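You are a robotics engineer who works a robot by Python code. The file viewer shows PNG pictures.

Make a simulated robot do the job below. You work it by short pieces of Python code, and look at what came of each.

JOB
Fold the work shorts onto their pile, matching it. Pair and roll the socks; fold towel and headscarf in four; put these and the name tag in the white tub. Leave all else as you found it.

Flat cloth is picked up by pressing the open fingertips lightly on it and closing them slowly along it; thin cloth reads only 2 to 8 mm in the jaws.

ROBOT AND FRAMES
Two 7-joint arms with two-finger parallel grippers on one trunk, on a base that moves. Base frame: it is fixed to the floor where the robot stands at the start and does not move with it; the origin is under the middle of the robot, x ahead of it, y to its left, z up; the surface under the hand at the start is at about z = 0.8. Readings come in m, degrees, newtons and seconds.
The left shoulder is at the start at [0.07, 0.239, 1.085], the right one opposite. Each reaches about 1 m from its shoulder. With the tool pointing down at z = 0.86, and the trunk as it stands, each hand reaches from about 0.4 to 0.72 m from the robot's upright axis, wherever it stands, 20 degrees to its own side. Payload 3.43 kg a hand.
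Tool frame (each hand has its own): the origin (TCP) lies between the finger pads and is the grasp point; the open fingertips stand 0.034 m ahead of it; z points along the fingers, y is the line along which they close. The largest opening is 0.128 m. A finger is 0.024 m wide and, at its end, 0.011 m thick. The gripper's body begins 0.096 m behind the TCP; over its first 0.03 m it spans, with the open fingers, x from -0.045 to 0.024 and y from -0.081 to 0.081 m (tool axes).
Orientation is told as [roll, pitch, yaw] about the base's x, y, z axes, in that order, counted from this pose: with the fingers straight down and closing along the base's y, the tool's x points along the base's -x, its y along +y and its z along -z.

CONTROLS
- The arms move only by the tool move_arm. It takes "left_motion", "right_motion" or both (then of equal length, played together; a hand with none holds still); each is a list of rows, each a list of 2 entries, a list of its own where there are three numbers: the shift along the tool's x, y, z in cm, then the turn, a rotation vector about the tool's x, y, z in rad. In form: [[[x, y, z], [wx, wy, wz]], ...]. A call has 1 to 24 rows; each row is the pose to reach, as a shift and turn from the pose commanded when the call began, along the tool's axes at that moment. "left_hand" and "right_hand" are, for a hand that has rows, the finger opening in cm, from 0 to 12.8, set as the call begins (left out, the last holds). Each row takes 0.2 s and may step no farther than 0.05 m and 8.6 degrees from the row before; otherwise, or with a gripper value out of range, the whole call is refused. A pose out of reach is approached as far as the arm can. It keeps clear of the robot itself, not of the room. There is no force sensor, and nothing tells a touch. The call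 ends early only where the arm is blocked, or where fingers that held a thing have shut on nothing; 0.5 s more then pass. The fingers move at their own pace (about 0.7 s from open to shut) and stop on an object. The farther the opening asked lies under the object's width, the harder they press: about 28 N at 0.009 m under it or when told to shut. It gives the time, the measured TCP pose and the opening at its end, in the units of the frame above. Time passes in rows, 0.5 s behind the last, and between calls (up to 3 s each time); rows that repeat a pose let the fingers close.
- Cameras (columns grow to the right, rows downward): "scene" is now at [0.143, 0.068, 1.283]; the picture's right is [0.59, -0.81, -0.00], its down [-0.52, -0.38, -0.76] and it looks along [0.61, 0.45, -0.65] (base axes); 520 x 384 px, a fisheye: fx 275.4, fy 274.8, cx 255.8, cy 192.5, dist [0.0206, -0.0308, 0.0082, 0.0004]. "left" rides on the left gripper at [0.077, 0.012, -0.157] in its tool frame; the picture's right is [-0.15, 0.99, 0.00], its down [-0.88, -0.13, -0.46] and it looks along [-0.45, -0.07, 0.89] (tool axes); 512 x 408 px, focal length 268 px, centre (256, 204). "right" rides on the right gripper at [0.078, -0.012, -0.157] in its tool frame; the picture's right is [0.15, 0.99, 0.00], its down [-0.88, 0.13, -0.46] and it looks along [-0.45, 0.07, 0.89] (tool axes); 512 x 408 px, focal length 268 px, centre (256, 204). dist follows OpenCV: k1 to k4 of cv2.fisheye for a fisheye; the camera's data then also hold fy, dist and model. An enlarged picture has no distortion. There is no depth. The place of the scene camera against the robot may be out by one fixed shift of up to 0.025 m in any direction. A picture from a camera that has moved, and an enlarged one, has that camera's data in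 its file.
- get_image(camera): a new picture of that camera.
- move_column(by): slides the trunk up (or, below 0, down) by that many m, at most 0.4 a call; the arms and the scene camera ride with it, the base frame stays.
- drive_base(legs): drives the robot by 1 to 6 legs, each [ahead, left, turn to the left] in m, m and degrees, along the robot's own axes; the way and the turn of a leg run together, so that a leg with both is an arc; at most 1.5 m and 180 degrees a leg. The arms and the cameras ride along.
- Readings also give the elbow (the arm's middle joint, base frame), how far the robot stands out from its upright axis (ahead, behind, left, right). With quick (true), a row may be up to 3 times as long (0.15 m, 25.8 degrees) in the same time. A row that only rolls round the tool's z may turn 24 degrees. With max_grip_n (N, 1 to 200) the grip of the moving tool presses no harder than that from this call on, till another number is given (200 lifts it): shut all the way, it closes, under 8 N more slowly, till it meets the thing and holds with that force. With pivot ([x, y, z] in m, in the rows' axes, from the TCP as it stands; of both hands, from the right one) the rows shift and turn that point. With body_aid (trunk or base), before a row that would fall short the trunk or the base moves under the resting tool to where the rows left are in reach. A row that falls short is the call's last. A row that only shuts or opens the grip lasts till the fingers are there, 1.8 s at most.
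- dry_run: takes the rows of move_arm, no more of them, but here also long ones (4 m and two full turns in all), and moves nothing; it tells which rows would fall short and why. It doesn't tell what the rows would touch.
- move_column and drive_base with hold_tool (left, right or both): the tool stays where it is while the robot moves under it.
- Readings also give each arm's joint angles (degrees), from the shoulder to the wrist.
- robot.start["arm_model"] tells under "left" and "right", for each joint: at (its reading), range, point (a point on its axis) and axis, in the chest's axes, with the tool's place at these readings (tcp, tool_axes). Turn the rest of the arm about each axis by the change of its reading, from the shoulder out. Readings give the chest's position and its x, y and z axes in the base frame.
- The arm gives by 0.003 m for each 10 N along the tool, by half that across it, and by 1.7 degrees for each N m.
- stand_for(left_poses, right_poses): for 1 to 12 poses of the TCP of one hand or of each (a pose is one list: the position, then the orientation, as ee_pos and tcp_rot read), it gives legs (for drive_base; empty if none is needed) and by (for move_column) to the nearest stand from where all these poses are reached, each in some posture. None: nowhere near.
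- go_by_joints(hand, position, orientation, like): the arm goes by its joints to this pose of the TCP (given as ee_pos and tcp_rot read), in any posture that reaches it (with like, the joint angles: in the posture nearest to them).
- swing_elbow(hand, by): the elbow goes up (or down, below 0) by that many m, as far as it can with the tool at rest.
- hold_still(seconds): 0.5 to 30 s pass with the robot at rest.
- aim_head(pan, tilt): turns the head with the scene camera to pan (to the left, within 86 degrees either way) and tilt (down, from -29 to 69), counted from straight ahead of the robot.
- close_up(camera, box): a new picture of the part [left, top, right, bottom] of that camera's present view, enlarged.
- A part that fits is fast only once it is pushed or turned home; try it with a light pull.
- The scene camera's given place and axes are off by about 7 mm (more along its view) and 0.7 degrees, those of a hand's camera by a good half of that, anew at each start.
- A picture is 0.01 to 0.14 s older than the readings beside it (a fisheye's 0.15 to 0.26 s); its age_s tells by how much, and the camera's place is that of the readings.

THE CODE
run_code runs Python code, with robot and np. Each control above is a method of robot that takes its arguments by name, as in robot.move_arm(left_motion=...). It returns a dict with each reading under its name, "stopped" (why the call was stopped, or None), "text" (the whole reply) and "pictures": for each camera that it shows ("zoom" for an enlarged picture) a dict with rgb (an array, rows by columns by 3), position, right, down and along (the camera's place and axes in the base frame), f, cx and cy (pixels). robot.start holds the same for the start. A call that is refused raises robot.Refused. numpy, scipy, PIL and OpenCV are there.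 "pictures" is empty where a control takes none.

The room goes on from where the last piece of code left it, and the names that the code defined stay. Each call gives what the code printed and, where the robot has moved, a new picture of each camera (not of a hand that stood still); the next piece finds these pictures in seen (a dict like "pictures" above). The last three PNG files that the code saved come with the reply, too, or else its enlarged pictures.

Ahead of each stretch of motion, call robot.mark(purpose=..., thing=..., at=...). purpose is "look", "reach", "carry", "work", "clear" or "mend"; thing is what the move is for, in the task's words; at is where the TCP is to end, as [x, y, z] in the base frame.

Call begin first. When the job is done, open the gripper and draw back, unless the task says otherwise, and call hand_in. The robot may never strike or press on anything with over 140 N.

Request:
begin()

```text
The code runs in /workdir/runs/start0.
clock: 0.0
left_ee_pos: [0.3709, 0.5359, 0.997]
left_tcp_rot: [0.0, 0.1, -0.1]
left_finger_gap: 0.1281
left_joint angles: [-4.7, 87.6, 33.3, 120.3, 103.1, -115.7, 32.5]
left_elbow: [0.097, 0.668, 1.083]
right_ee_pos: [0.622, 0.0174, 1.0123]
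right_tcp_rot: [-0.2, 0.1, 0.0]
right_finger_gap: 0.1281
right_joint angles: [105.3, 11.0, -87.6, 81.0, -75.9, 97.4, -108.8]
right_elbow: [0.481, -0.289, 1.199]
trunk travel left (down, up): [-0.565, 0.375]
robot x, y, heading: [0.0023, 0.0035, -0.0]
stands out: [0.67, 0.3, 0.74, 0.36]
chest position: [0.0037, 0.0022, 1.0847]
chest axes: [[1.0, 0.0, -0.0034], [0.0, 1.0, -0.0021], [0.0034, 0.0021, 1.0]]
head pan, tilt: [36.4, 40.2]
at 0 s; pictures: scene, right, left
```

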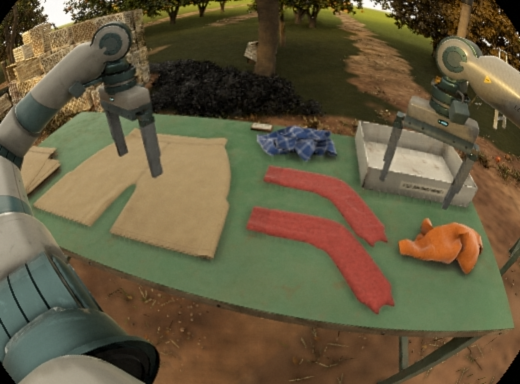

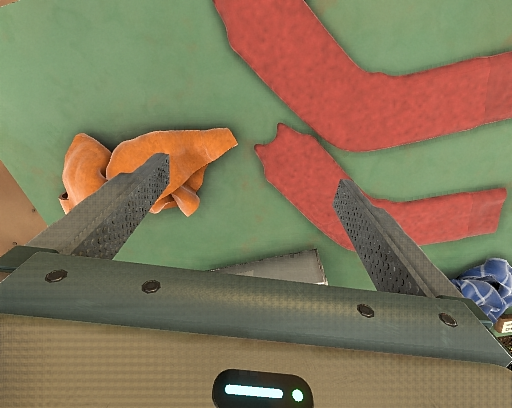

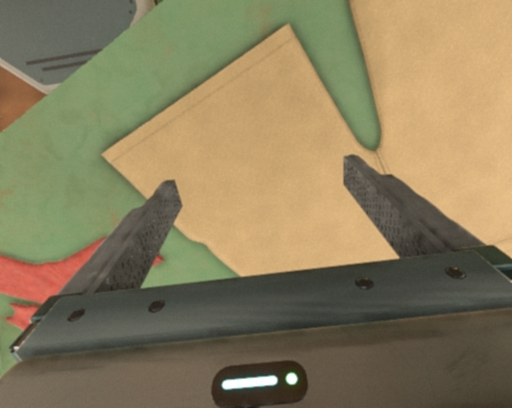

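```python
import json
print({k:(v if k not in('pictures','text') else None) for k,v in robot.start.items()})
p=robot.start['pictures']['scene']
print({k:v for k,v in p.items() if k!='rgb'})
from PIL import Image
r=robot.close_up(camera='scene',box=[0,90,260,290])
Image.fromarray(r['pictures']['zoom']['rgb']).save('z1.png')
print({k:v for k,v in r['pictures']['zoom'].items() if k!='rgb'}, r['pictures']['zoom']['rgb'].shape)
r=robot.close_up(camera='scene',box=[230,100,380,210])
Image.fromarray(r['pictures']['zoom']['rgb']).save('z2.png')
r=robot.close_up(camera='scene',box=[330,100,520,320])
Image.fromarray(r['pictures']['zoom']['rgb']).save('z3.png')
```

```text
{'stopped': None, 'text': None, 'clock': 0.0, 'left_ee_pos': [0.3709, 0.5359, 0.997], 'left_tcp_rot': [0.0, 0.1, -0.1], 'left_finger_gap': 0.1281, 'left_joint angles': [-4.7, 87.6, 33.3, 120.3, 103.1, -115.7, 32.5], 'left_elbow': [0.097, 0.668, 1.083], 'right_ee_pos': [0.622, 0.0174, 1.0123], 'right_tcp_rot': [-0.2, 0.1, 0.0], 'right_finger_gap': 0.1281, 'right_joint angles': [105.3, 11.0, -87.6, 81.0, -75.9, 97.4, -108.8], 'right_elbow': [0.481, -0.289, 1.199], 'trunk travel left (down, up)': [-0.565, 0.375], 'robot x, y, heading': [0.0023, 0.0035, -0.0], 'stands out': [0.67, 0.3, 0.74, 0.36], 'chest position': [0.0037, 0.0022, 1.0847], 'chest axes': [[1.0, 0.0, -0.0034], [0.0, 1.0, -0.0021], [0.0034, 0.0021, 1.0]], 'head pan, tilt': [36.4, 40.2], 'pictures': None, 'arm_model': {'left': {'at': [-4.71, 87.64, 33.3, 120.33, 103.08, -115.68, 32.45], 'range': [[-66.0, 170.0], [-23.0, 147.0], [-147.0, 147.0], [2.0, 144.0], [-164.0, 164.0], [-115.0, 115.0], [-172.0, 172.0]], 'point': [[0.0663, 0.161, 0.0009], [0.0663, 0.2372, 0.0011], [0.0659, 0.3656, -0.0039], [0.0935, 0.666, 0.0001], [0.1895, 0.6421, 0.0538], [0.363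, 0.5309, 0.1533], [0.3633, 0.5311, 0.0983]], 'axis': [[0.0, -1.0, -0.0021], [0.9969, 0.0002, -0.0787], [0.0032, -0.9992, 0.039], [0.4817, -0.0326, -0.8757], [-0.7581, 0.4859, -0.435], [-0.5373, -0.8434, -0.0057], [-0.0046, -0.0038, 1.0]], 'slides': [False, False, False, False, False, False, False], 'tcp': [0.3641, 0.5318, -0.0827], 'tool_axes': [[-1.0, 0.0009, -0.0046], [0.0008, 1.0, 0.0038], [0.0046, 0.0038, -1.0]]}, 'right': {'at': [105.34, 11.03, -87.65, 81.04, -75.95, 97.45, -108.75], 'range': [[-66.0, 170.0], [-23.0, 147.0], [-147.0, 147.0], [2.0, 144.0], [-164.0, 164.0], [-115.0, 115.0], [-172.0, 172.0]], 'point': [[0.0663, -0.1655, 0.0002], [0.0663, -0.2417, 0.0001], [0.1879, -0.2663, 0.0338], [0.4771, -0.2919, 0.1156], [0.541, -0.202, 0.1378], [0.6139, 0.0129, 0.1682], [0.6142, 0.013, 0.1132]], 'axis': [[0.0, -1.0, -0.0021], [0.2678, 0.002, -0.9635], [0.9457, -0.1919, 0.2625], [-0.2752, -0.0423, 0.9605], [0.3184, 0.9387, 0.1325], [-0.9468, 0.3218, -0.0043], [0.0051, 0.0014, -1.0]], 'slides': [False, False, False, False, False, False, False], 'tcp': [0.6151, 0.0132, -0.0678], 'tool_axes': [[-1.0, 0.0003, -0.0051], [0.0003, 1.0, 0.0014], [0.0051, 0.0014, -1.0]]}}}
{'position': array([0.143, 0.068, 1.283]), 'right': array([ 5.932e-01, -8.051e-01, -3.000e-04]), 'down': array([-0.5227, -0.3848, -0.7607]), 'along': array([ 0.6123,  0.4514, -0.6491]), 'f': 275.4, 'cx': 255.8, 'cy': 192.5, 'fy': 274.8, 'dist': array([ 0.0206, -0.0308,  0.0082,  0.0004]), 'model': 'fisheye', 'age_s': 0.223}
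{'position': array([0.143, 0.068, 1.283]), 'right': array([ 5.932e-01, -8.051e-01, -3.000e-04]), 'down': array([-0.5227, -0.3848, -0.7607]), 'along': array([ 0.6123,  0.4514, -0.6491]), 'f': 354.0, 'cx': 514.1, 'cy': 265.6, 'age_s': 0.223} (520, 520, 3)
at 0 s; pictures: z1.png, z2.png, z3.png
```

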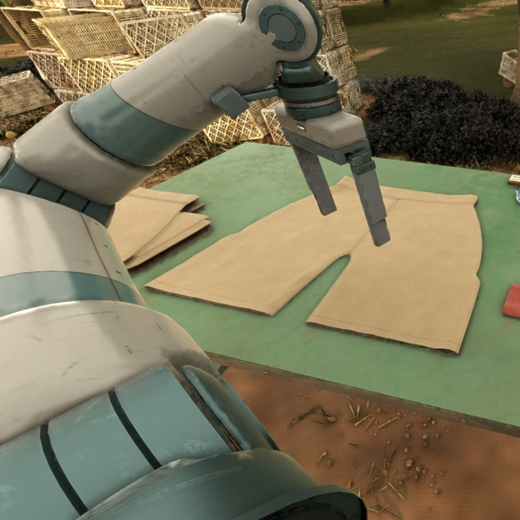

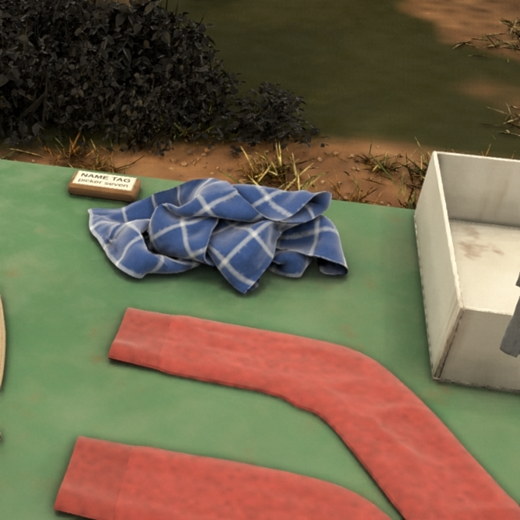

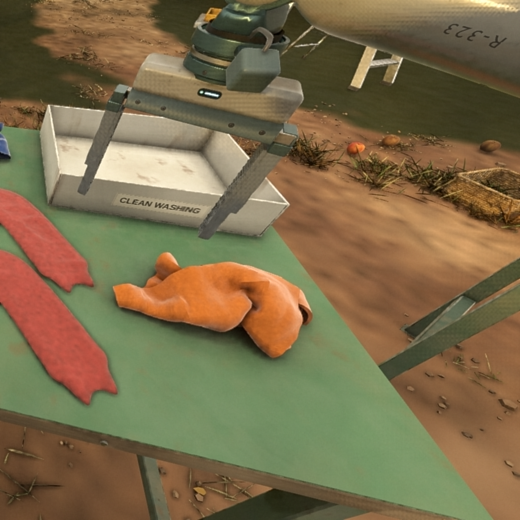

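```python
import cv2
from scipy.spatial.transform import Rotation as Rot
def cam_R(p): return np.array([p['right'],p['down'],p['along']],float)
def proj(p,P):
    P=np.asarray(P,float); Q=(P-np.array(p['position']))@cam_R(p).T
    if p.get('model')=='fisheye':
        r=np.hypot(Q[...,0],Q[...,1]); th=np.arctan2(r,Q[...,2]); k=p['dist']
        td=th*(1+k[0]*th**2+k[1]*th**4+k[2]*th**6+k[3]*th**8)
        s=td/np.maximum(r,1e-9)
        return np.stack([p['cx']+p['f']*Q[...,0]*s,p['cy']+p['fy']*Q[...,1]*s],-1)
    z=np.where(Q[...,2]>1e-3,Q[...,2],1e-3)
    return np.stack([p['cx']+p['f']*Q[...,0]/z,p['cy']+p.get('fy',p['f'])*Q[...,1]/z],-1)
def ray(p,u,v):
    x=(u-p['cx'])/p['f']; y=(v-p['cy'])/p.get('fy',p['f'])
    if p.get('model')=='fisheye':
        td=np.hypot(x,y); th=td; k=p['dist']
        for i in range(20):
            th=td/(1+k[0]*th**2+k[1]*th**4+k[2]*th**6+k[3]*th**8)
        d=np.array([np.sin(th)*x/max(td,1e-9),np.sin(th)*y/max(td,1e-9),np.cos(th)])
    else: d=np.array([x,y,1.])
    d=d@cam_R(p); return d/np.linalg.norm(d)
def bp(p,u,v,z=0.8):
    d=ray(p,u,v); o=np.array(p['position']); return o+d*(z-o[2])/d[2]
def tri(obs):
    A=np.zeros((3,3));b=np.zeros(3)
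    for p,u,v in obs:
        d=ray(p,u,v);M=np.eye(3)-np.outer(d,d);A+=M;b+=M@np.array(p['position'])
    X=np.linalg.solve(A,b)
    return X,[np.round(proj(p,X)-[u,v],1) for p,u,v in obs]
S0=robot.start['pictures']
s=S0['scene']
print('table corners')
for uv in [(77,112),(515,328),(250,307),(100,262),(355,135)]: print(uv,bp(s,*uv).round(3))
# tri
print(tri([(s,111,233),(S0['left'],290,25)]))
print(tri([(s,214,259),(S0['left'],103,154)]))
print(tri([(s,136,184),(S0['left'],374,150)]))
print(tri([(s,400,248),(S0['right'],236,139)]))
print(tri([(s,387,241),(S0['right'],256,146)]))
print(tri([(s,374,246),(S0['right'],280,124)]))
print(tri([(s,263,180),(S0['right'],505,188)]))
for k in ['left','right']: print({a:b for a,b in S0[k].items() if a!='rgb'})
```

```text
table corners
(77, 112) [0.565 1.615 0.8  ]
(515, 328) [ 0.564 -0.368  0.8  ]
(250, 307) [0.324 0.215 0.8  ]
(100, 262) [0.185 0.547 0.8  ]
(355, 135) [1.102 0.299 0.8  ]
(array([0.25651286, 0.58959052, 0.81141799]), [array([ 1.2, -0.4]), array([ 0.8, -3.5])])
(array([0.36236416, 0.33640162, 0.81556172]), [array([ 0.6, -0.5]), array([-0. , -1.3])])
(array([0.40348198, 0.67778009, 0.82865998]), [array([ 0.6, -0.4]), array([ 0.3, -1.7])])
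(array([ 0.63565741, -0.00140767,  0.80154132]), [array([2.7, 1.5]), array([5.5, 1.4])])
(array([0.64352045, 0.03119894, 0.79526585]), [array([3.9, 2.5]), array([7.9, 2.2])])
(array([0.60896902, 0.05733963, 0.795204  ]), [array([3.3, 2.4]), array([6.9, 2.3])])
(array([0.65456134, 0.41599706, 0.79258418]), [array([1. , 2.7]), array([5.5, 3.3])])
{'position': array([0.2946, 0.5469, 1.1542]), 'right': array([ 0.1467,  0.9892, -0.0012]), 'down': array([ 0.8817, -0.1302,  0.4534]), 'along': array([ 0.4483, -0.0675, -0.8913]), 'f': 267.9, 'cx': 256.0, 'cy': 204.0, 'age_s': 0.041}
{'position': array([0.5447, 0.0063, 1.1686]), 'right': array([-0.1468,  0.9892, -0.0028]), 'down': array([0.8816, 0.1321, 0.4533]), 'along': array([ 0.4488,  0.0641, -0.8914]), 'f': 267.9, 'cx': 256.0, 'cy': 204.0, 'age_s': 0.026}
at 0 s; pictures: none, as the robot has not moved
```

```python
from PIL import ImageDraw
def ortho(p,xr,yr,z=0.8,res=0.002,frame=None,grid=0.1,name=None):
    # image up=+x, left=+y ; frame=(origin,angle deg)
    xs=np.arange(xr[1],xr[0],-res); ys=np.arange(yr[1],yr[0],-res)
    X,Y=np.meshgrid(xs,ys,indexing='ij')
    if frame is not None:
        o,a=frame; c,sn=np.cos(np.radians(a)),np.sin(np.radians(a))
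        X,Y=o[0]+c*X-sn*Y,o[1]+sn*X+c*Y
    uv=proj(p,np.stack([X,Y,np.full_like(X,z)],-1)).astype(np.float32)
    im=cv2.remap(p['rgb'],uv[...,0],uv[...,1],cv2.INTER_CUBIC,borderValue=(0,0,0))
    I=Image.fromarray(im); d=ImageDraw.Draw(I,'RGBA')
    if grid:
        for x in np.arange(np.ceil(xr[0]/grid)*grid,xr[1],grid):
            r=(xr[1]-x)/res; d.line([(0,r),(I.width,r)],fill=(255,255,255,70)); d.text((2,r-11),'%.2f'%x,fill=(255,255,0,255))
        for y in np.arange(np.ceil(yr[0]/grid)*grid,yr[1],grid):
            c=(yr[1]-y)/res; d.line([(c,0),(c,I.height)],fill=(255,255,255,70)); d.text((c+2,2),'%.2f'%y,fill=(255,255,0,255))
    if name: I.save(name)
    return I
ortho(s,(-0.4,1.4),(-0.6,1.8),name='o.png',res=0.0022)
```

```text
at 0 s; pictures: o.png
```

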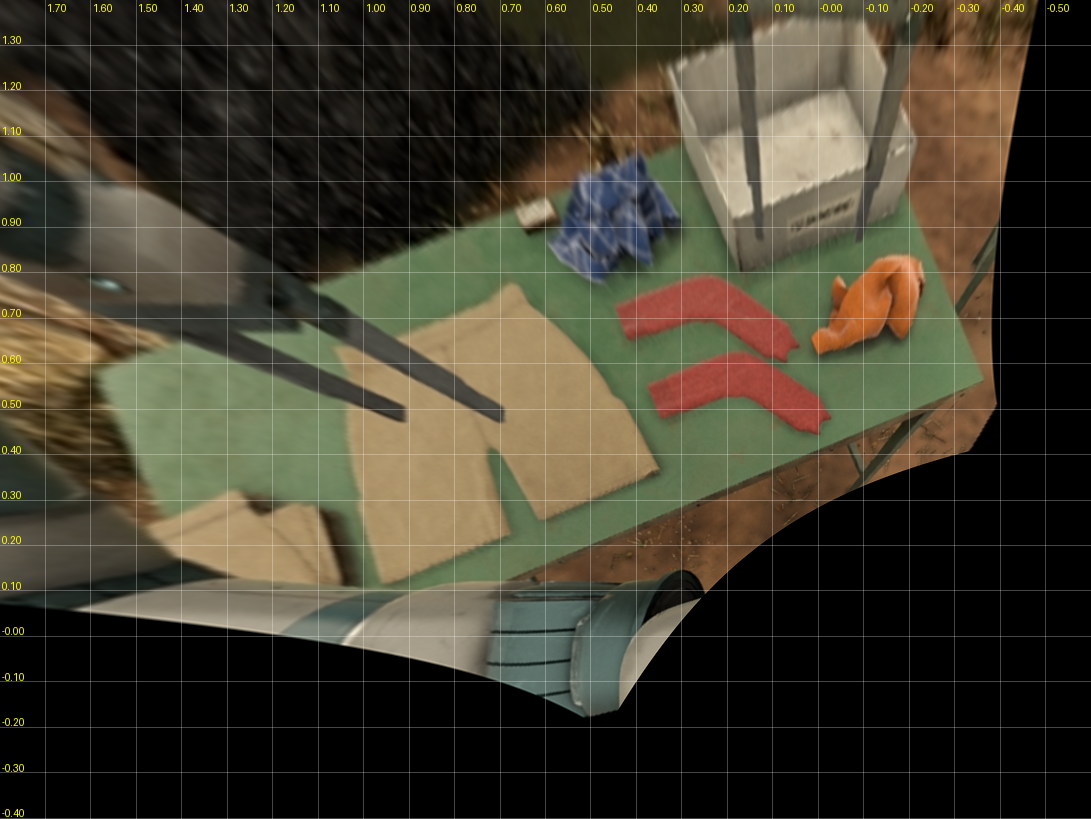

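```python
r=robot.close_up(camera='scene',box=[0,125,85,210]); Image.fromarray(r['pictures']['zoom']['rgb']).save('z1.png')
r=robot.close_up(camera='left',box=[0,0,200,160]); Image.fromarray(r['pictures']['zoom']['rgb']).save('z2.png')
L=S0['left']
for z in (0.15,0.25,0.35):
    print(z,[bp(L,*uv,z=z).round(3)[:2] for uv in [(45,92),(0,62),(135,0),(160,3)]])
print([bp(L,*uv).round(3) for uv in [(0,133),(165,0)]])
print(bp(S0['right'],0,160),bp(S0['right'],45,222))
r=robot.close_up(camera='scene',box=[330,290,500,384]); Image.fromarray(r['pictures']['zoom']['rgb']).save('z3.png')
print([m for m in dir(robot) if not m.startswith('_')])
```

```text
0.15 [array([ 0.261, -0.19 ]), array([ 0.153, -0.291]), array([0.06, 0.21]), array([0.078, 0.282])]
0.25 [array([ 0.265, -0.116]), array([ 0.167, -0.208]), array([0.083, 0.243]), array([0.099, 0.309])]
0.35 [array([ 0.268, -0.043]), array([ 0.181, -0.124]), array([0.106, 0.277]), array([0.121, 0.335])]
[array([0.321, 0.204, 0.8  ]), array([0.216, 0.46 , 0.8  ])]
[ 0.71472464 -0.33921665  0.8       ] [ 0.81239423 -0.29679349  0.8       ]
['Refused', 'start']
at 0 s; pictures: z1.png, z2.png, z3.png
```

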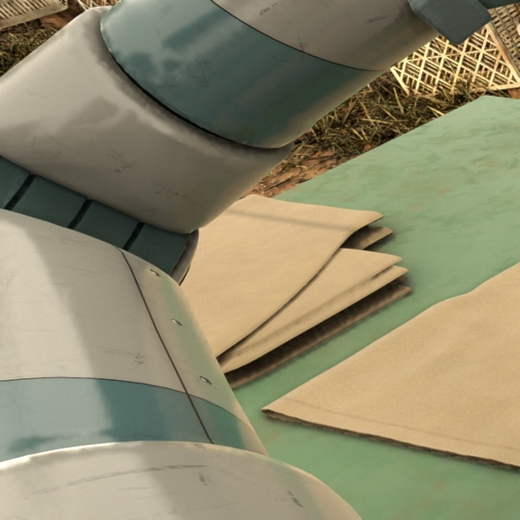

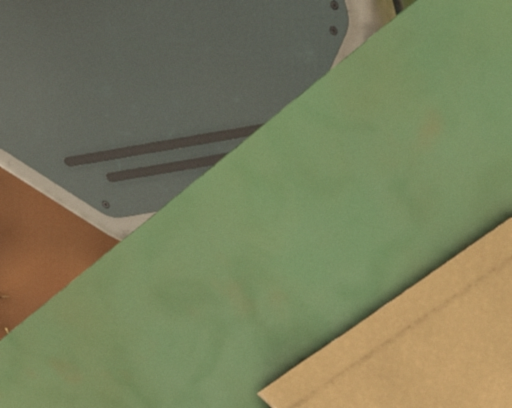

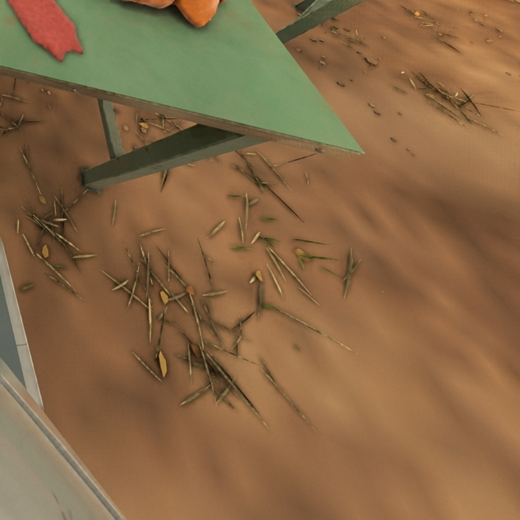

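```python
TA=22.85
def rz(a):
    a=np.radians(a); return np.array([[np.cos(a),-np.sin(a),0],[np.sin(a),np.cos(a),0],[0,0,1]])
RT=rz(TA)
def T2W(p): return RT@np.asarray(p,float)
def W2T(p): return RT.T@np.asarray(p,float)
def bpt(p,u,v,z=0.8): return W2T(bp(p,u,v,z))
Z=r['pictures']['zoom']
print('foot',bpt(Z,88,185,0.0).round(3),'bar',bpt(Z,105,105,0.03).round(3), 'corner',bpt(Z,363,152).round(3))
print('base edge',bp(Z,42,405,0.25).round(3),bp(Z,0,240,0.25).round(3))
def orthoT(p,ur,vr,z=0.8,res=0.001,grid=0.05,name=None): return ortho(p,ur,vr,z,res,((0,0),TA),grid,name)
orthoT(s,(0.25,1.3),(-0.7,1.4),res=0.0018,grid=0.1,name='o.png')
# kinematics
AM=robot.start['arm_model']
def fk(h,q,full=False):
    m=AM[h]; R=np.eye(3); t=np.zeros(3); pts=[];axs=[]
    for i in range(7):
        a=np.array(m['axis'][i]); a=a/np.linalg.norm(a); p=np.array(m['point'][i])
        pts.append(R@p+t); axs.append(R@a)
        Ri=Rot.from_rotvec(a*np.radians(q[i]-m['at'][i])).as_matrix()
        t=R@(p-Ri@p)+t; R=R@Ri
    P=R@np.array(m['tcp'])+t; Rt=R@np.array(m['tool_axes']).T
    return (P,Rt,np.array(pts),np.array(axs)) if full else (P,Rt)
for h in AM:
    P,Rt,pts,axs=fk(h,np.zeros(7),True); print(h,P.round(3),pts.round(3),axs.round(2))
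```

```text
foot [ 0.422 -0.509  0.   ] bar [ 0.675 -0.609  0.03 ] corner [ 0.379 -0.554  0.8  ]
base edge [ 0.125 -0.231  0.25 ] [ 0.269 -0.083  0.25 ]
left [ 0.07   0.239 -1.   ] [[ 0.066  0.161  0.001]
 [ 0.066  0.237  0.001]
 [ 0.067  0.237 -0.127]
 [ 0.1    0.238 -0.427]
 [ 0.068  0.238 -0.535]
 [ 0.069  0.239 -0.764]
 [ 0.069  0.239 -0.819]] [[ 0. -1. -0.]
 [ 1.  0.  0.]
 [-0. -0.  1.]
 [ 0. -1. -0.]
 [-0. -0.  1.]
 [ 0. -1. -0.]
 [-0. -0.  1.]]
right [ 0.07  -0.24  -1.001] [[ 0.066 -0.166  0.   ]
 [ 0.066 -0.242  0.   ]
 [ 0.067 -0.241 -0.129]
 [ 0.1   -0.241 -0.428]
 [ 0.068 -0.241 -0.536]
 [ 0.069 -0.24  -0.765]
 [ 0.069 -0.24  -0.82 ]] [[ 0. -1. -0.]
 [-1. -0. -0.]
 [ 0.  0. -1.]
 [-0. -1. -0.]
 [ 0.  0. -1.]
 [-0. -1. -0.]
 [ 0.  0. -1.]]
at 0 s; pictures: o.png
```

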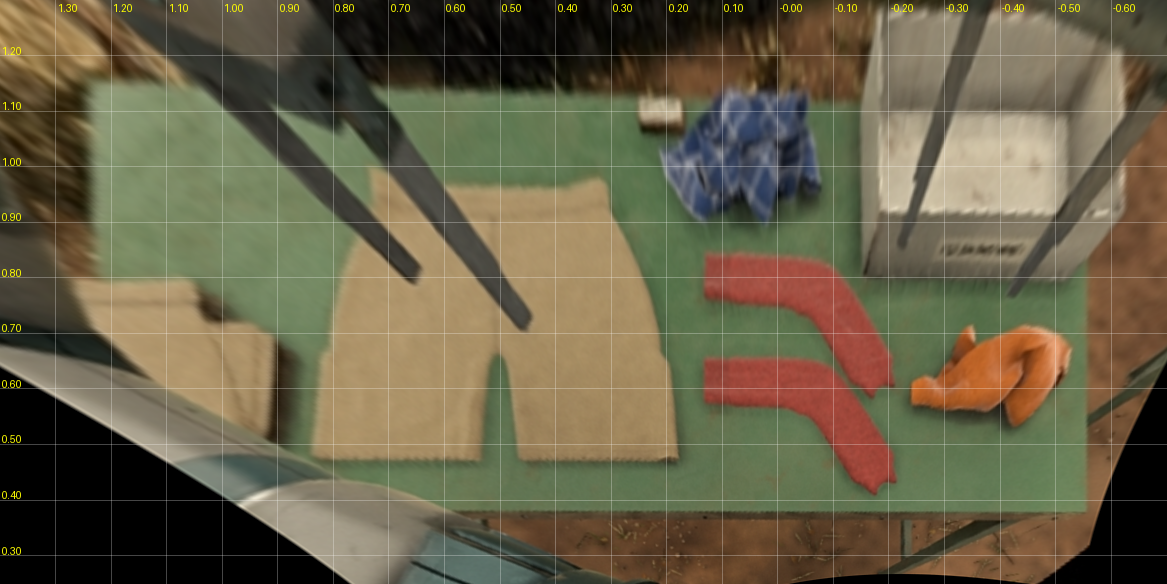

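```python
R0=np.diag([-1.,1,-1])
def eul2R(e): return Rot.from_euler('xyz',e,degrees=True).as_matrix()@R0
def R2eul(R): return Rot.from_matrix(R@R0.T).as_euler('xyz',degrees=True)
def ori(yaw=0,pitch=0,roll=0): return eul2R([roll,pitch,yaw])   # in table frame
def tilt(R,az,ang):
    # lean the fingers by ang toward azimuth az (table frame)
    a=np.radians(az); ax=np.array([np.sin(a),-np.cos(a),0]); return Rot.from_rotvec(ax*np.radians(ang)).as_matrix()@R
st={'r':robot.start}
cmd={}
def meas(h,r=None):
    r=r or st['r']; return W2T(r[h+'_ee_pos']), RT.T@eul2R(r[h+'_tcp_rot'])
def sync(hs=('left','right')):
    for h in hs: cmd[h]=meas(h)
sync()
def rows_for(h,poses,base=None):
    P0,Rr=base or cmd[h]; out=[]; prev=np.zeros(3)
    for P,R in poses:
        rv=Rot.from_matrix(Rr.T@R).as_rotvec(); n=np.linalg.norm(rv)
        if n>1e-6:
            alt=rv*(1-2*np.pi/n)
            if np.linalg.norm(alt-prev)<np.linalg.norm(rv-prev): rv=alt
        prev=rv
        out.append([[round(float(x),3) for x in Rr.T@(np.asarray(P)-P0)*100],[round(float(x),5) for x in rv]])
    return out
def mark(purpose,thing,atT): robot.mark(purpose=purpose,thing=thing,at=[round(float(x),3) for x in T2W(atT)])
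def baseT(r=None):
    r=r or st['r']; x,y,hd=r['robot x, y, heading']; p=W2T([x,y,0]); return np.array([p[0],p[1],hd-TA])
def show(r=None):
    r=r or st['r']
    for h in('left','right'):
        P,R=meas(h,r); print(h,'T',P.round(4),'rpy',R2eul(R).round(1),'gap',r[h+'_finger_gap'],'err',((P-cmd[h][0])*1000).round(1),'q',r[h+'_joint angles'],'elb',W2T(r[h+'_elbow']).round(2))
    print('base',baseT(r).round(3),'chest z',r['chest position'][2],'head',r['head pan, tilt'],'t',r['clock'],'stopped',r['stopped'])
def tip2tcp(tip,R): return np.asarray(tip,float)-0.034*R[:,2]
def ik(h,P,R,q0,iters=80):
    q=np.array(q0,float); lo,hi=np.array(AM[h]['range']).T; lo=lo+3;hi=hi-3
    for i in range(iters):
        p,r_,pts,axs=fk(h,q,True)
        e=np.r_[P-p,0.3*Rot.from_matrix(R@r_.T).as_rotvec()]
        if np.linalg.norm(e)<5e-4: break
        J=np.vstack([np.cross(axs,p-pts).T,0.3*axs.T])
        for k in range(2):
            dq=J.T@np.linalg.solve(J@J.T+1e-3*np.eye(6),e)
            bad=((q<=lo)&(dq<0))|((q>=hi)&(dq>0))
            if not bad.any(): break
            J=J.copy(); J[:,bad]=0
        dq=np.degrees(dq); m=np.abs(dq).max()
        if m>15: dq*=15/m
        q=np.clip(q+dq,lo,hi)
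    return q,np.linalg.norm(e)
def tochest(P,R,stand,cz):
    Rb=rz(stand[2]); return Rb.T@(np.asarray(P)-[stand[0],stand[1],cz]),Rb.T@R
def virt(P,R,stand,cz):
    # the pose that, from my present stand, is the same to the arm as (P,R) from 'stand'
    p,r_=tochest(P,R,stand,cz); b=baseT(); Rb=rz(b[2]); return Rb@p+[b[0],b[1],st['r']['chest position'][2]],Rb@r_
def dry(L=None,R=None,stand=None,cz=None):
    kw={}
    for h,ps in(('left',L),('right',R)):
        if ps is None: continue
        if stand is not None: ps=[virt(P,Rr,stand,cz) for P,Rr in ps]
        kw[h+'_motion']=rows_for(h,ps)
    return robot.dry_run(**kw)['text']
show()
V=ori(0)
for stand,cz in [((0.17,0.55,-23),1.25),((0.17,0.62,-35),1.25),((0.15,0.55,-23),1.33)]:
    Lp=[((0.95,0.71,0.9),V),((0.95,0.71,0.836),V),((0.95,0.52,0.98),tilt(V,0,10)),((0.95,0.33,0.84),tilt(V,0,20))]
    Rp=[((0.50,0.82,0.9),V),((0.50,0.82,0.836),V),((0.50,0.52,1.05),V),((0.50,0.2,0.84),V)]
    print(stand,cz,dry(Lp,Rp,stand,cz))
```

```text
left T [0.5499 0.3498 0.997 ] rpy [  0.    0.1 -22.9] gap 0.1281 err [0. 0. 0.] q [-4.7, 87.6, 33.3, 120.3, 103.1, -115.7, 32.5] elb [0.35 0.58 1.08]
right T [ 0.5799 -0.2255  1.0123] rpy [ -0.2   0.1 -22.8] gap 0.1281 err [0. 0. 0.] q [105.3, 11.0, -87.6, 81.0, -75.9, 97.4, -108.8] elb [ 0.33 -0.45  1.2 ]
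base [ 3.000e-03  2.000e-03 -2.285e+01] chest z 1.0847 head [36.4, 40.2] t 0.0 stopped None
(0.17, 0.55, -23) 1.25 left hand would fall short: row 2, 3, 4 (row 2: joint 1, 2 at its end (1 is at the shoulder); short by 0.055 m and 0.0 degrees; another posture of the arm reaches the last pose; with body_aid the robot looks for a place from which the rows are in reach)
right hand would fall short: row 1, 2, 3 (row 1: joint 2 at its end (1 is at the shoulder); short by 0.18 m and 6.0 degrees; another posture of the arm reaches the last pose; with body_aid the robot looks for a place from which the rows are in reach)
(0.17, 0.62, -35) 1.25 left hand would fall short: row 2, 4 (row 2: joint 1 at its end (1 is at the shoulder); short by 0.007 m and 0.0 degrees; another posture of the arm reaches the last pose; with body_aid the robot looks for a place from which the rows are in reach)
right hand would fall short: row 1, 2, 3 (row 1: joint 2 at its end (1 is at the shoulder); short by 0.181 m and 10.0 degrees; another posture of the arm reaches the last pose; with body_aid the robot looks for a place from which the rows are in reach)
(0.15, 0.55, -23) 1.33 left hand would fall short: row 1, 2, 3, 4 (row 1: joint 1, 2 at its end (1 is at the shoulder); short by 0.066 m and 4.0 degrees; another posture of the arm reaches the last pose; with body_aid the robot looks for a place from which the rows are in reach)
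right hand would fall short: row 1, 2, 3 (row 1: joint 2 at its end (1 is at the shoulder); short by 0.187 m and 7.0 degrees; another posture of the arm reaches the last pose; with body_aid the robot looks for a place from which the rows are in reach)
at 0 s; pictures: scene
```

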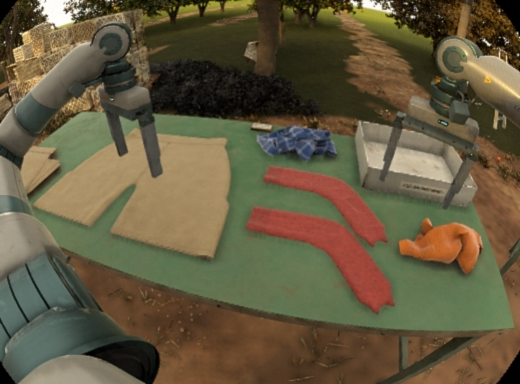

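```python
def segd(a,b,c,d):
    t=np.linspace(0,1,12)[:,None]; A=a+(b-a)*t; B=c+(d-c)*t
    return np.linalg.norm(A[:,None]-B[None],axis=-1).min()
def armpts(h,q):
    P,R,pts,_=fk(h,q,True); return [pts[1],pts[3],pts[5],P]
def torso_d(h,q):
    a=armpts(h,q); t=np.linspace(0,1,10)[:,None]
    pts=np.vstack([a[1]+(a[2]-a[1])*t,a[2]+(a[3]-a[2])*t])
    lo=np.array([-0.12,-0.16,-0.5]);hi=np.array([0.15,0.16,0.3])
    return np.linalg.norm(np.maximum(0,np.maximum(lo-pts,pts-hi)),axis=1).min()
SEEDS=[[40,30,-30,70,40,-60,0],[70,40,-60,70,70,-80,0],[20,15,-10,90,10,-90,0],[90,20,-80,80,90,-90,30],[50,60,-30,90,70,-90,0],[60,0,-60,80,60,-80,40]]
def flip(q):
    q=np.array(q,float); q[4]+=180 if q[4]<0 else -180; q[5]*=-1; q[6]+=180 if q[6]<0 else -180; return q
def margin(h,q):
    lo,hi=np.array(AM[h]['range']).T; return np.minimum(q-lo,hi-q).min()
def sols(h,P,R,stand,cz,branch=-1):
    p,r_=tochest(P,R,stand,cz); out=[]
    for s_ in SEEDS:
        q,e=ik(h,p,r_,s_ if branch<0 else flip(s_))
        if e<2e-3: out.append(q)
    return out
import itertools
for cz in (1.2,1.28):
  for v,ph in itertools.product((0.72,0.8,0.88),(-15,-25,-35)):
    stand=(0.17,v,ph)
    Ls=sols('left',(0.945,0.72,0.836),V,stand,cz); Rs=sols('right',(0.50,0.82,0.836),V,stand,cz,1)
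    best=None
    for a in Ls:
        for b in Rs:
            A,B=armpts('left',a),armpts('right',b)
            d=min(segd(A[i],A[i+1],B[j],B[j+1]) for i in range(3) for j in range(3))
            sc=min(margin('left',a),margin('right',b))
            if best is None or sc>best[0]: best=(round(sc,1),round(d,3),round(torso_d('right',b),3),a.round(),b.round())
    print(cz,stand,len(Ls),len(Rs),best)
```

```text
1.2 (0.17, 0.72, -15) 6 6 (np.float64(10.0), np.float64(0.131), np.float64(0.144), array([ 66.,  20., -59.,  61.,  59., -97.,  48.]), array([  73.,  -13.,  -99.,  110., -107.,   91.,  -71.]))
1.2 (0.17, 0.72, -25) 6 6 (np.float64(3.4), np.float64(0.136), np.float64(0.127), array([ 64.,  37., -61.,  73.,  67., -95.,  55.]), array([  55.,  -20.,  -89.,  105., -120.,  109.,  -86.]))
1.2 (0.17, 0.72, -35) 6 0 None
1.2 (0.17, 0.8, -15) 6 6 (np.float64(20.9), np.float64(0.187), np.float64(0.164), array([ 78.,  13., -87.,  49.,  81., -83.,  52.]), array([  73.,   -2.,  -98.,  120., -109.,   92.,  -72.]))
1.2 (0.17, 0.8, -25) 6 6 (np.float64(12.8), np.float64(0.173), np.float64(0.14), array([ 64.,  26., -56.,  65.,  59., -98.,  55.]), array([  73.,  -10.,  -99.,  115., -108.,   91.,  -79.]))
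1.2 (0.17, 0.8, -35) 6 6 (np.float64(6.3), np.float64(0.166), np.float64(0.118), array([ 57.,  40., -50.,  77.,  62., -99.,  60.]), array([  57.,  -17.,  -91.,  109., -118.,  108.,  -93.]))
1.2 (0.17, 0.88, -15) 6 6 (np.float64(15.6), np.float64(0.178), np.float64(0.184), array([ 74.,  -4., -61.,  27.,  57., -88.,  43.]), array([  72.,   10.,  -98.,  128., -110.,   93.,  -76.]))
1.2 (0.17, 0.88, -25) 6 6 (np.float64(22.0), np.float64(0.228), np.float64(0.174), array([ 78.,  18., -87.,  52.,  82., -83.,  59.]), array([  73.,    1.,  -98.,  122., -109.,   92.,  -83.]))
1.2 (0.17, 0.88, -35) 6 6 (np.float64(15.8), np.float64(0.216), np.float64(0.155), array([ 65.,  32., -61.,  67.,  65., -95.,  63.]), array([  74.,   -7.,  -99.,  116., -108.,   91.,  -91.]))
1.28 (0.17, 0.72, -15) 6 6 (np.float64(11.4), np.float64(0.111), np.float64(0.145), array([ 53.,  10., -33.,  53.,  32., -98.,  34.]), array([  64.,  -12., -104.,  105., -116.,   89.,  -75.]))
1.28 (0.17, 0.72, -25) 6 6 (np.float64(6.3), np.float64(0.114), np.float64(0.121), array([  46.,   23.,  -27.,   67.,   36., -103.,   39.]), array([  43.,  -17.,  -91.,   99., -133.,  108.,  -96.]))
1.28 (0.17, 0.72, -35) 6 0 None
1.28 (0.17, 0.8, -15) 6 6 (np.float64(22.3), np.float64(0.182), np.float64(0.164), array([ 66.,   7., -66.,  40.,  60., -84.,  44.]), array([  65.,   -1., -104.,  115., -118.,   90.,  -76.]))
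1.28 (0.17, 0.8, -25) 6 6 (np.float64(14.2), np.float64(0.149), np.float64(0.141), array([  50.,   15.,  -29.,   58.,   32., -100.,   41.]), array([  65.,   -9., -105.,  109., -117.,   89.,  -84.]))
1.28 (0.17, 0.8, -35) 6 6 (np.float64(9.3), np.float64(0.151), np.float64(0.118), array([  42.,   27.,  -23.,   71.,   36., -104.,   45.]), array([  47.,  -14.,  -94.,  104., -130.,  106., -102.]))
1.28 (0.17, 0.88, -15) 0 6 None
1.28 (0.17, 0.88, -25) 6 6 (np.float64(25.3), np.float64(0.222), np.float64(0.174), array([ 65.,  13., -65.,  43.,  60., -85.,  51.]), array([  65.,    2., -104.,  116., -118.,   89.,  -88.]))
1.28 (0.17, 0.88, -35) 6 6 (np.float64(16.9), np.float64(0.228), np.float64(0.155), array([ 57.,  28., -54.,  60.,  57., -90.,  58.]), array([  66.,   -6., -105.,  110., -117.,   88.,  -95.]))
at 0 s; pictures: none, as the robot has not moved
```

```python
def upd(r,resync=None):
    st['r']=r
    if resync: sync(resync)
    return r
mark('reach','work shorts',cmd['left'][0]+[0,0,0.18])
upd(robot.move_column(by=0.18),('left','right')); show(); print(st['r']['stands out'])
```

```text
left T [0.5505 0.3502 1.1756] rpy [ -0.1   0.2 -22.9] gap 0.1281 err [0. 0. 0.] q [-5.9, 87.6, 34.5, 120.3, 103.1, -115.7, 32.4] elb [0.35 0.58 1.26]
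right T [ 0.5807 -0.2252  1.1915] rpy [ -0.2   0.2 -22.8] gap 0.1281 err [0. 0. 0.] q [105.4, 11.0, -87.7, 80.9, -75.9, 97.5, -108.8] elb [ 0.33 -0.45  1.38]
base [ 3.000e-03  2.000e-03 -2.285e+01] chest z 1.2638 head [36.4, 40.2] t 2.7 stopped None
[0.67, 0.3, 0.74, 0.35]
at 3 s; pictures: scene, right, left
```

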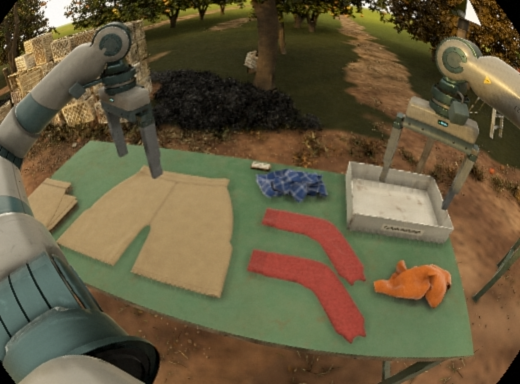

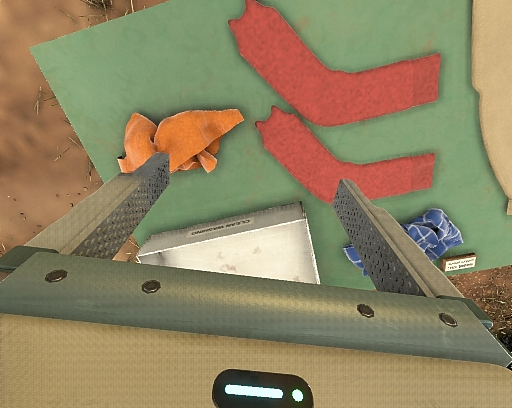

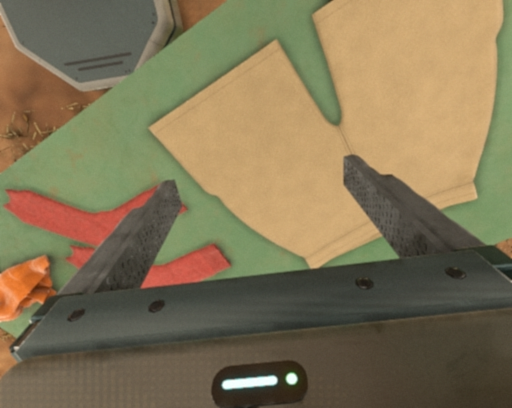

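```python
S1=dict(seen)
def legto(u,v,ph):
    b=baseT(); d=rz(b[2]).T@np.array([u-b[0],v-b[1],0]); th=np.radians(ph-b[2])
    if abs(th)>1e-3: d=rz(-np.degrees(th)/2)@d*(th/2)/np.sin(th/2)
    return [round(float(d[0]),4),round(float(d[1]),4),round(float(np.degrees(th)),2)]
def drive(u,v,ph,**kw):
    r=robot.drive_base(legs=[legto(u,v,ph)],**kw); upd(r,('left','right')); return r
mark('reach','work shorts',cmd['left'][0]+[0.16,0.83,0])
drive(0.16,0.83,-22.85)
upd(robot.aim_head(pan=25,tilt=55)); show()
```

```text
left T [0.7012 1.1801 1.1767] rpy [ -0.1   0.2 -22.5] gap 0.1281 err [-0.2 -0.9  0.5] q [-5.9, 87.8, 34.5, 120.3, 103.3, -115.6, 32.5] elb [0.5  1.41 1.26]
right T [0.7342 0.6052 1.1922] rpy [ -0.2   0.2 -22.6] gap 0.1281 err [-0.2 -1.   0. ] q [105.4, 11.0, -87.7, 81.0, -75.8, 97.5, -108.7] elb [0.49 0.38 1.38]
base [  0.152   0.826 -22.35 ] chest z 1.2638 head [25.0, 55.1] t 9.1 stopped None
at 9 s; pictures: scene, right, left
```

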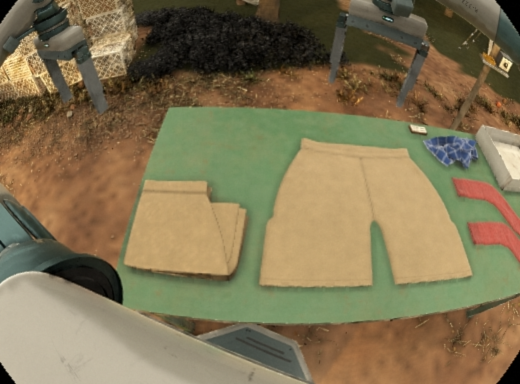

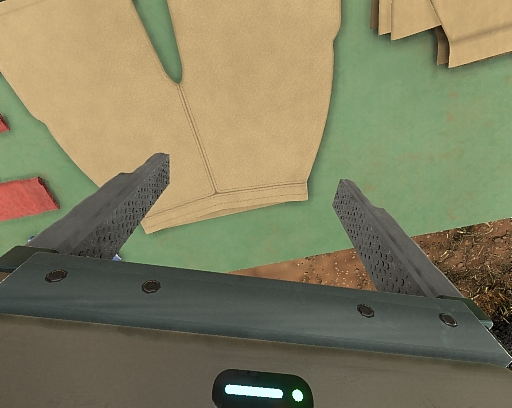

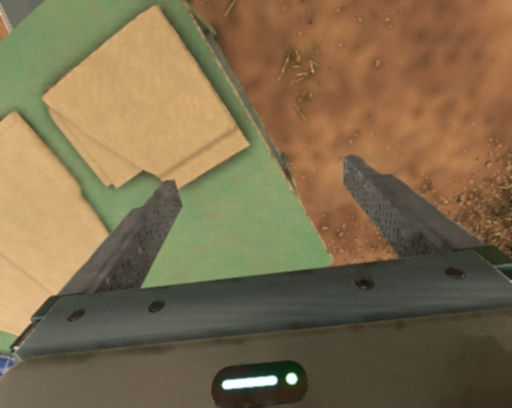

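```python
S2=dict(seen)
def zoom(cam,box,name=None):
    p=robot.close_up(camera=cam,box=box)['pictures']['zoom']
    if name: Image.fromarray(p['rgb']).save(name)
    return p
def montage(ims,name,cols=None):
    ims=[Image.fromarray(i['rgb']) if isinstance(i,dict) else i for i in ims]; cols=cols or len(ims)
    w=max(i.width for i in ims);h=max(i.height for i in ims); rows=-(-len(ims)//cols)
    M=Image.new('RGB',(w*cols,h*rows))
    for k,i in enumerate(ims): M.paste(i,((k%cols)*w,(k//cols)*h))
    M.save(name)
Zp=zoom('scene',[110,160,260,300]); Zp2=zoom('right',[360,0,512,120]); Zp3=zoom('scene',[190,225,270,300])
Zw=zoom('right',[130,140,330,260]); Zh=zoom('scene',[330,240,420,310]); Zc=zoom('right',[130,0,250,110])
montage([Zp,Zp2,Zp3],'z1.png'); montage([Zw,Zh,Zc],'z2.png')
orthoT(S2['scene'],(0.3,1.2),(0.05,1.35),res=0.0012,name='o.png')
```

```text
at 9 s; pictures: z1.png, z2.png, o.png
```

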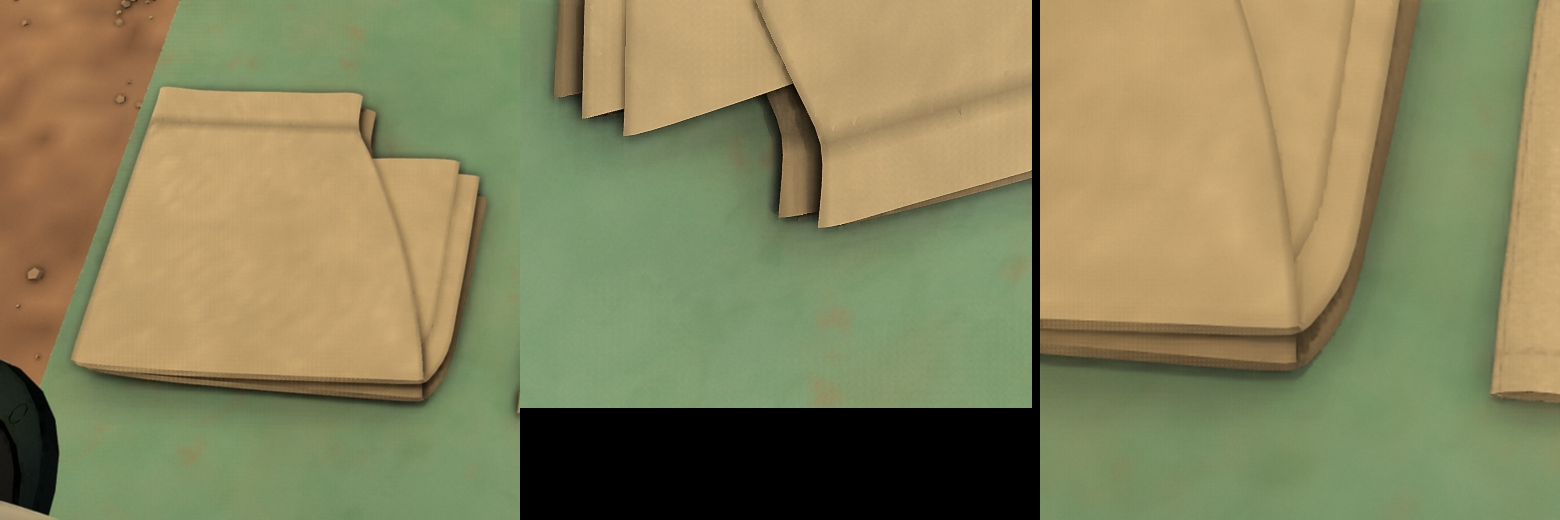

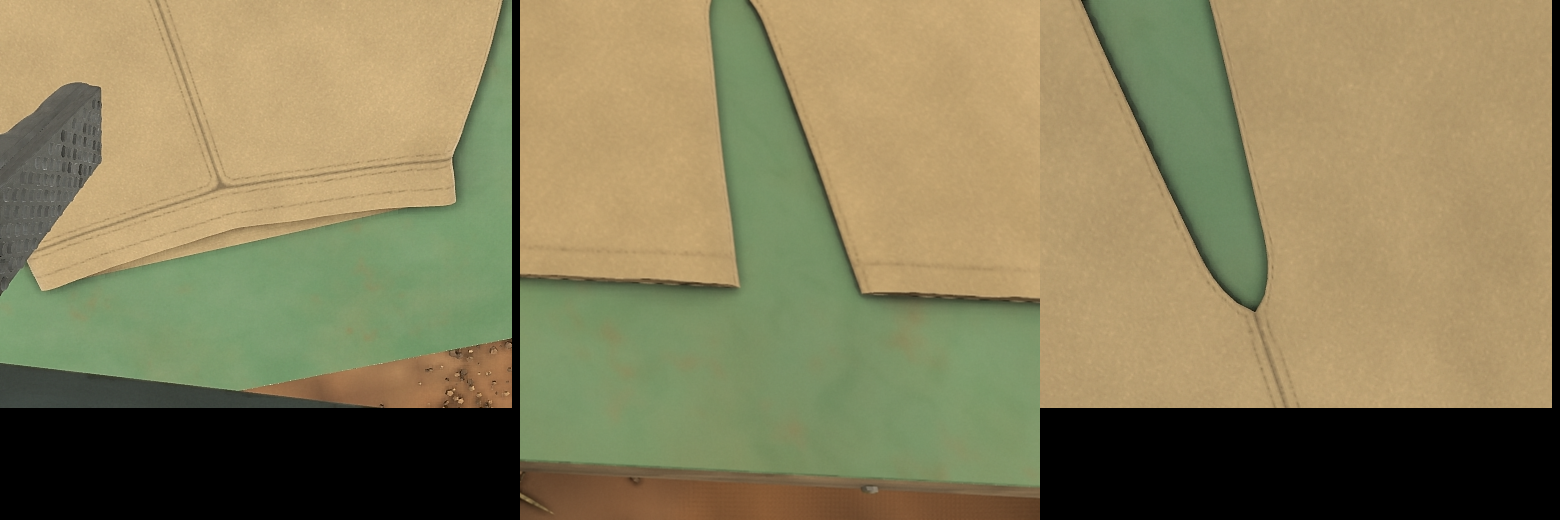

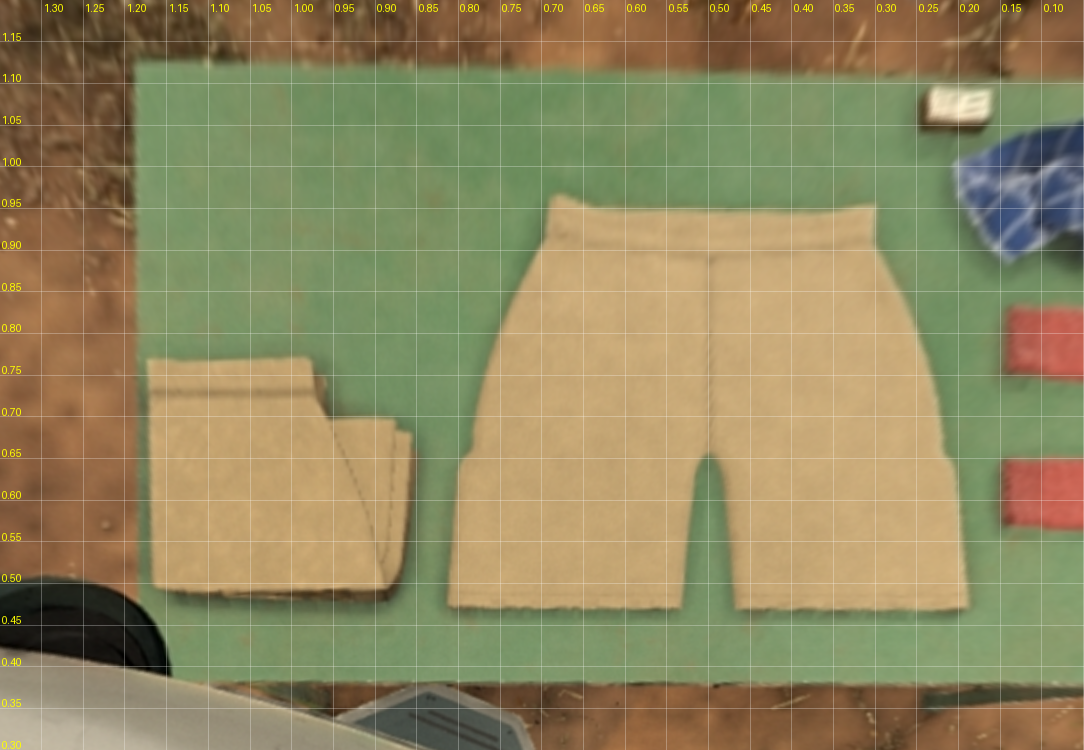

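```python
SS=[S0,S1,S2]
obs={
'A':[(0,'scene',214,259),(0,'left',103,154),(1,'scene',222,297),(1,'left',149,127),(2,'scene',471,275)],
'B':[(0,'scene',111,233),(0,'left',290,25),(1,'scene',133,273),(1,'left',277,39),(2,'scene',395,284)],
'C':[(0,'scene',91,225),(1,'scene',112,265),(1,'left',313,14),(2,'scene',371,286)],
'D':[(0,'scene',33,205),(1,'scene',58,243),(2,'scene',260,285),(2,'left',15,111)],
'E':[(1,'left',475,198),(2,'scene',303,138),(2,'right',307,200)],
'F':[(0,'scene',225,138),(1,'scene',228,179),(2,'scene',407,149),(2,'right',147,233)],
'G':[(0,'scene',515,328),(1,'scene',473,354),(1,'right',30,47)],
'H':[(1,'scene',91,141),(2,'scene',168,107)],
'K':[(0,'scene',136,184),(0,'left',377,151),(1,'scene',149,226),(1,'left',338,125),(2,'scene',374,220),(2,'right',179,83)],
's1':[(0,'scene',268,166),(1,'scene',267,208),(1,'right',434,190),(1,'left',231,264),(2,'scene',452,179),(2,'right',58,208)],
's2':[(0,'scene',263,180),(0,'right',505,188),(1,'scene',263,223),(1,'right',435,153),(1,'left',215,243),(2,'scene',457,194),(2,'right',39,177)],
's3':[(0,'scene',254,208),(1,'scene',253,250),(1,'right',438,98),(2,'scene',468,223)],
's4':[(0,'scene',247,228),(1,'scene',248,269),(1,'right',440,54),(2,'scene',471,243)],
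'p1':[(2,'scene',145,180),(2,'left',249,146)],
'p2':[(2,'scene',207,181),(2,'right',449,67)],
'p3':[(2,'scene',239,203),(2,'right',391,40),(2,'left',116,187)],
'p4':[(2,'scene',124,262),(2,'left',157,4)],
}
def crops(items,name,half=10,sc=6,cols=13):
    ims=[]
    for lab,img,u,v in items:
        M=np.array([[sc,0,sc*(half-u)],[0,sc,sc*(half-v)]],float)
        c=cv2.warpAffine(img,M,(2*half*sc,2*half*sc),flags=cv2.INTER_CUBIC)
        I=Image.fromarray(c); d=ImageDraw.Draw(I); m=half*sc
        d.ellipse([m-2,m-2,m+2,m+2],outline=(0,0,255)); d.text((1,1),lab,fill=(255,255,255)); ims.append(I)
    montage(ims,name,cols)
def green(img):
    f=img.astype(np.float32); return (f[...,1]-f[...,0])/(f.sum(-1)+30)*500
items=[];ref={}
for k,l in obs.items():
    ref[k]=[]
    for i,c,u,v in l:
        img=SS[i][c]['rgb']
        if k!='K':
            pt=cv2.cornerSubPix(green(img),np.array([[[u,v]]],np.float32),(4,4),(-1,-1),(3,30,0.01))[0,0]
            if np.hypot(pt[0]-u,pt[1]-v)<3: u,v=map(float,pt)
        ref[k].append((i,c,u,v)); items.append((f'{k} {i}{c[0]}',img,u,v))
crops(items,'c.png')
```

```text
at 9 s; pictures: c.png
```

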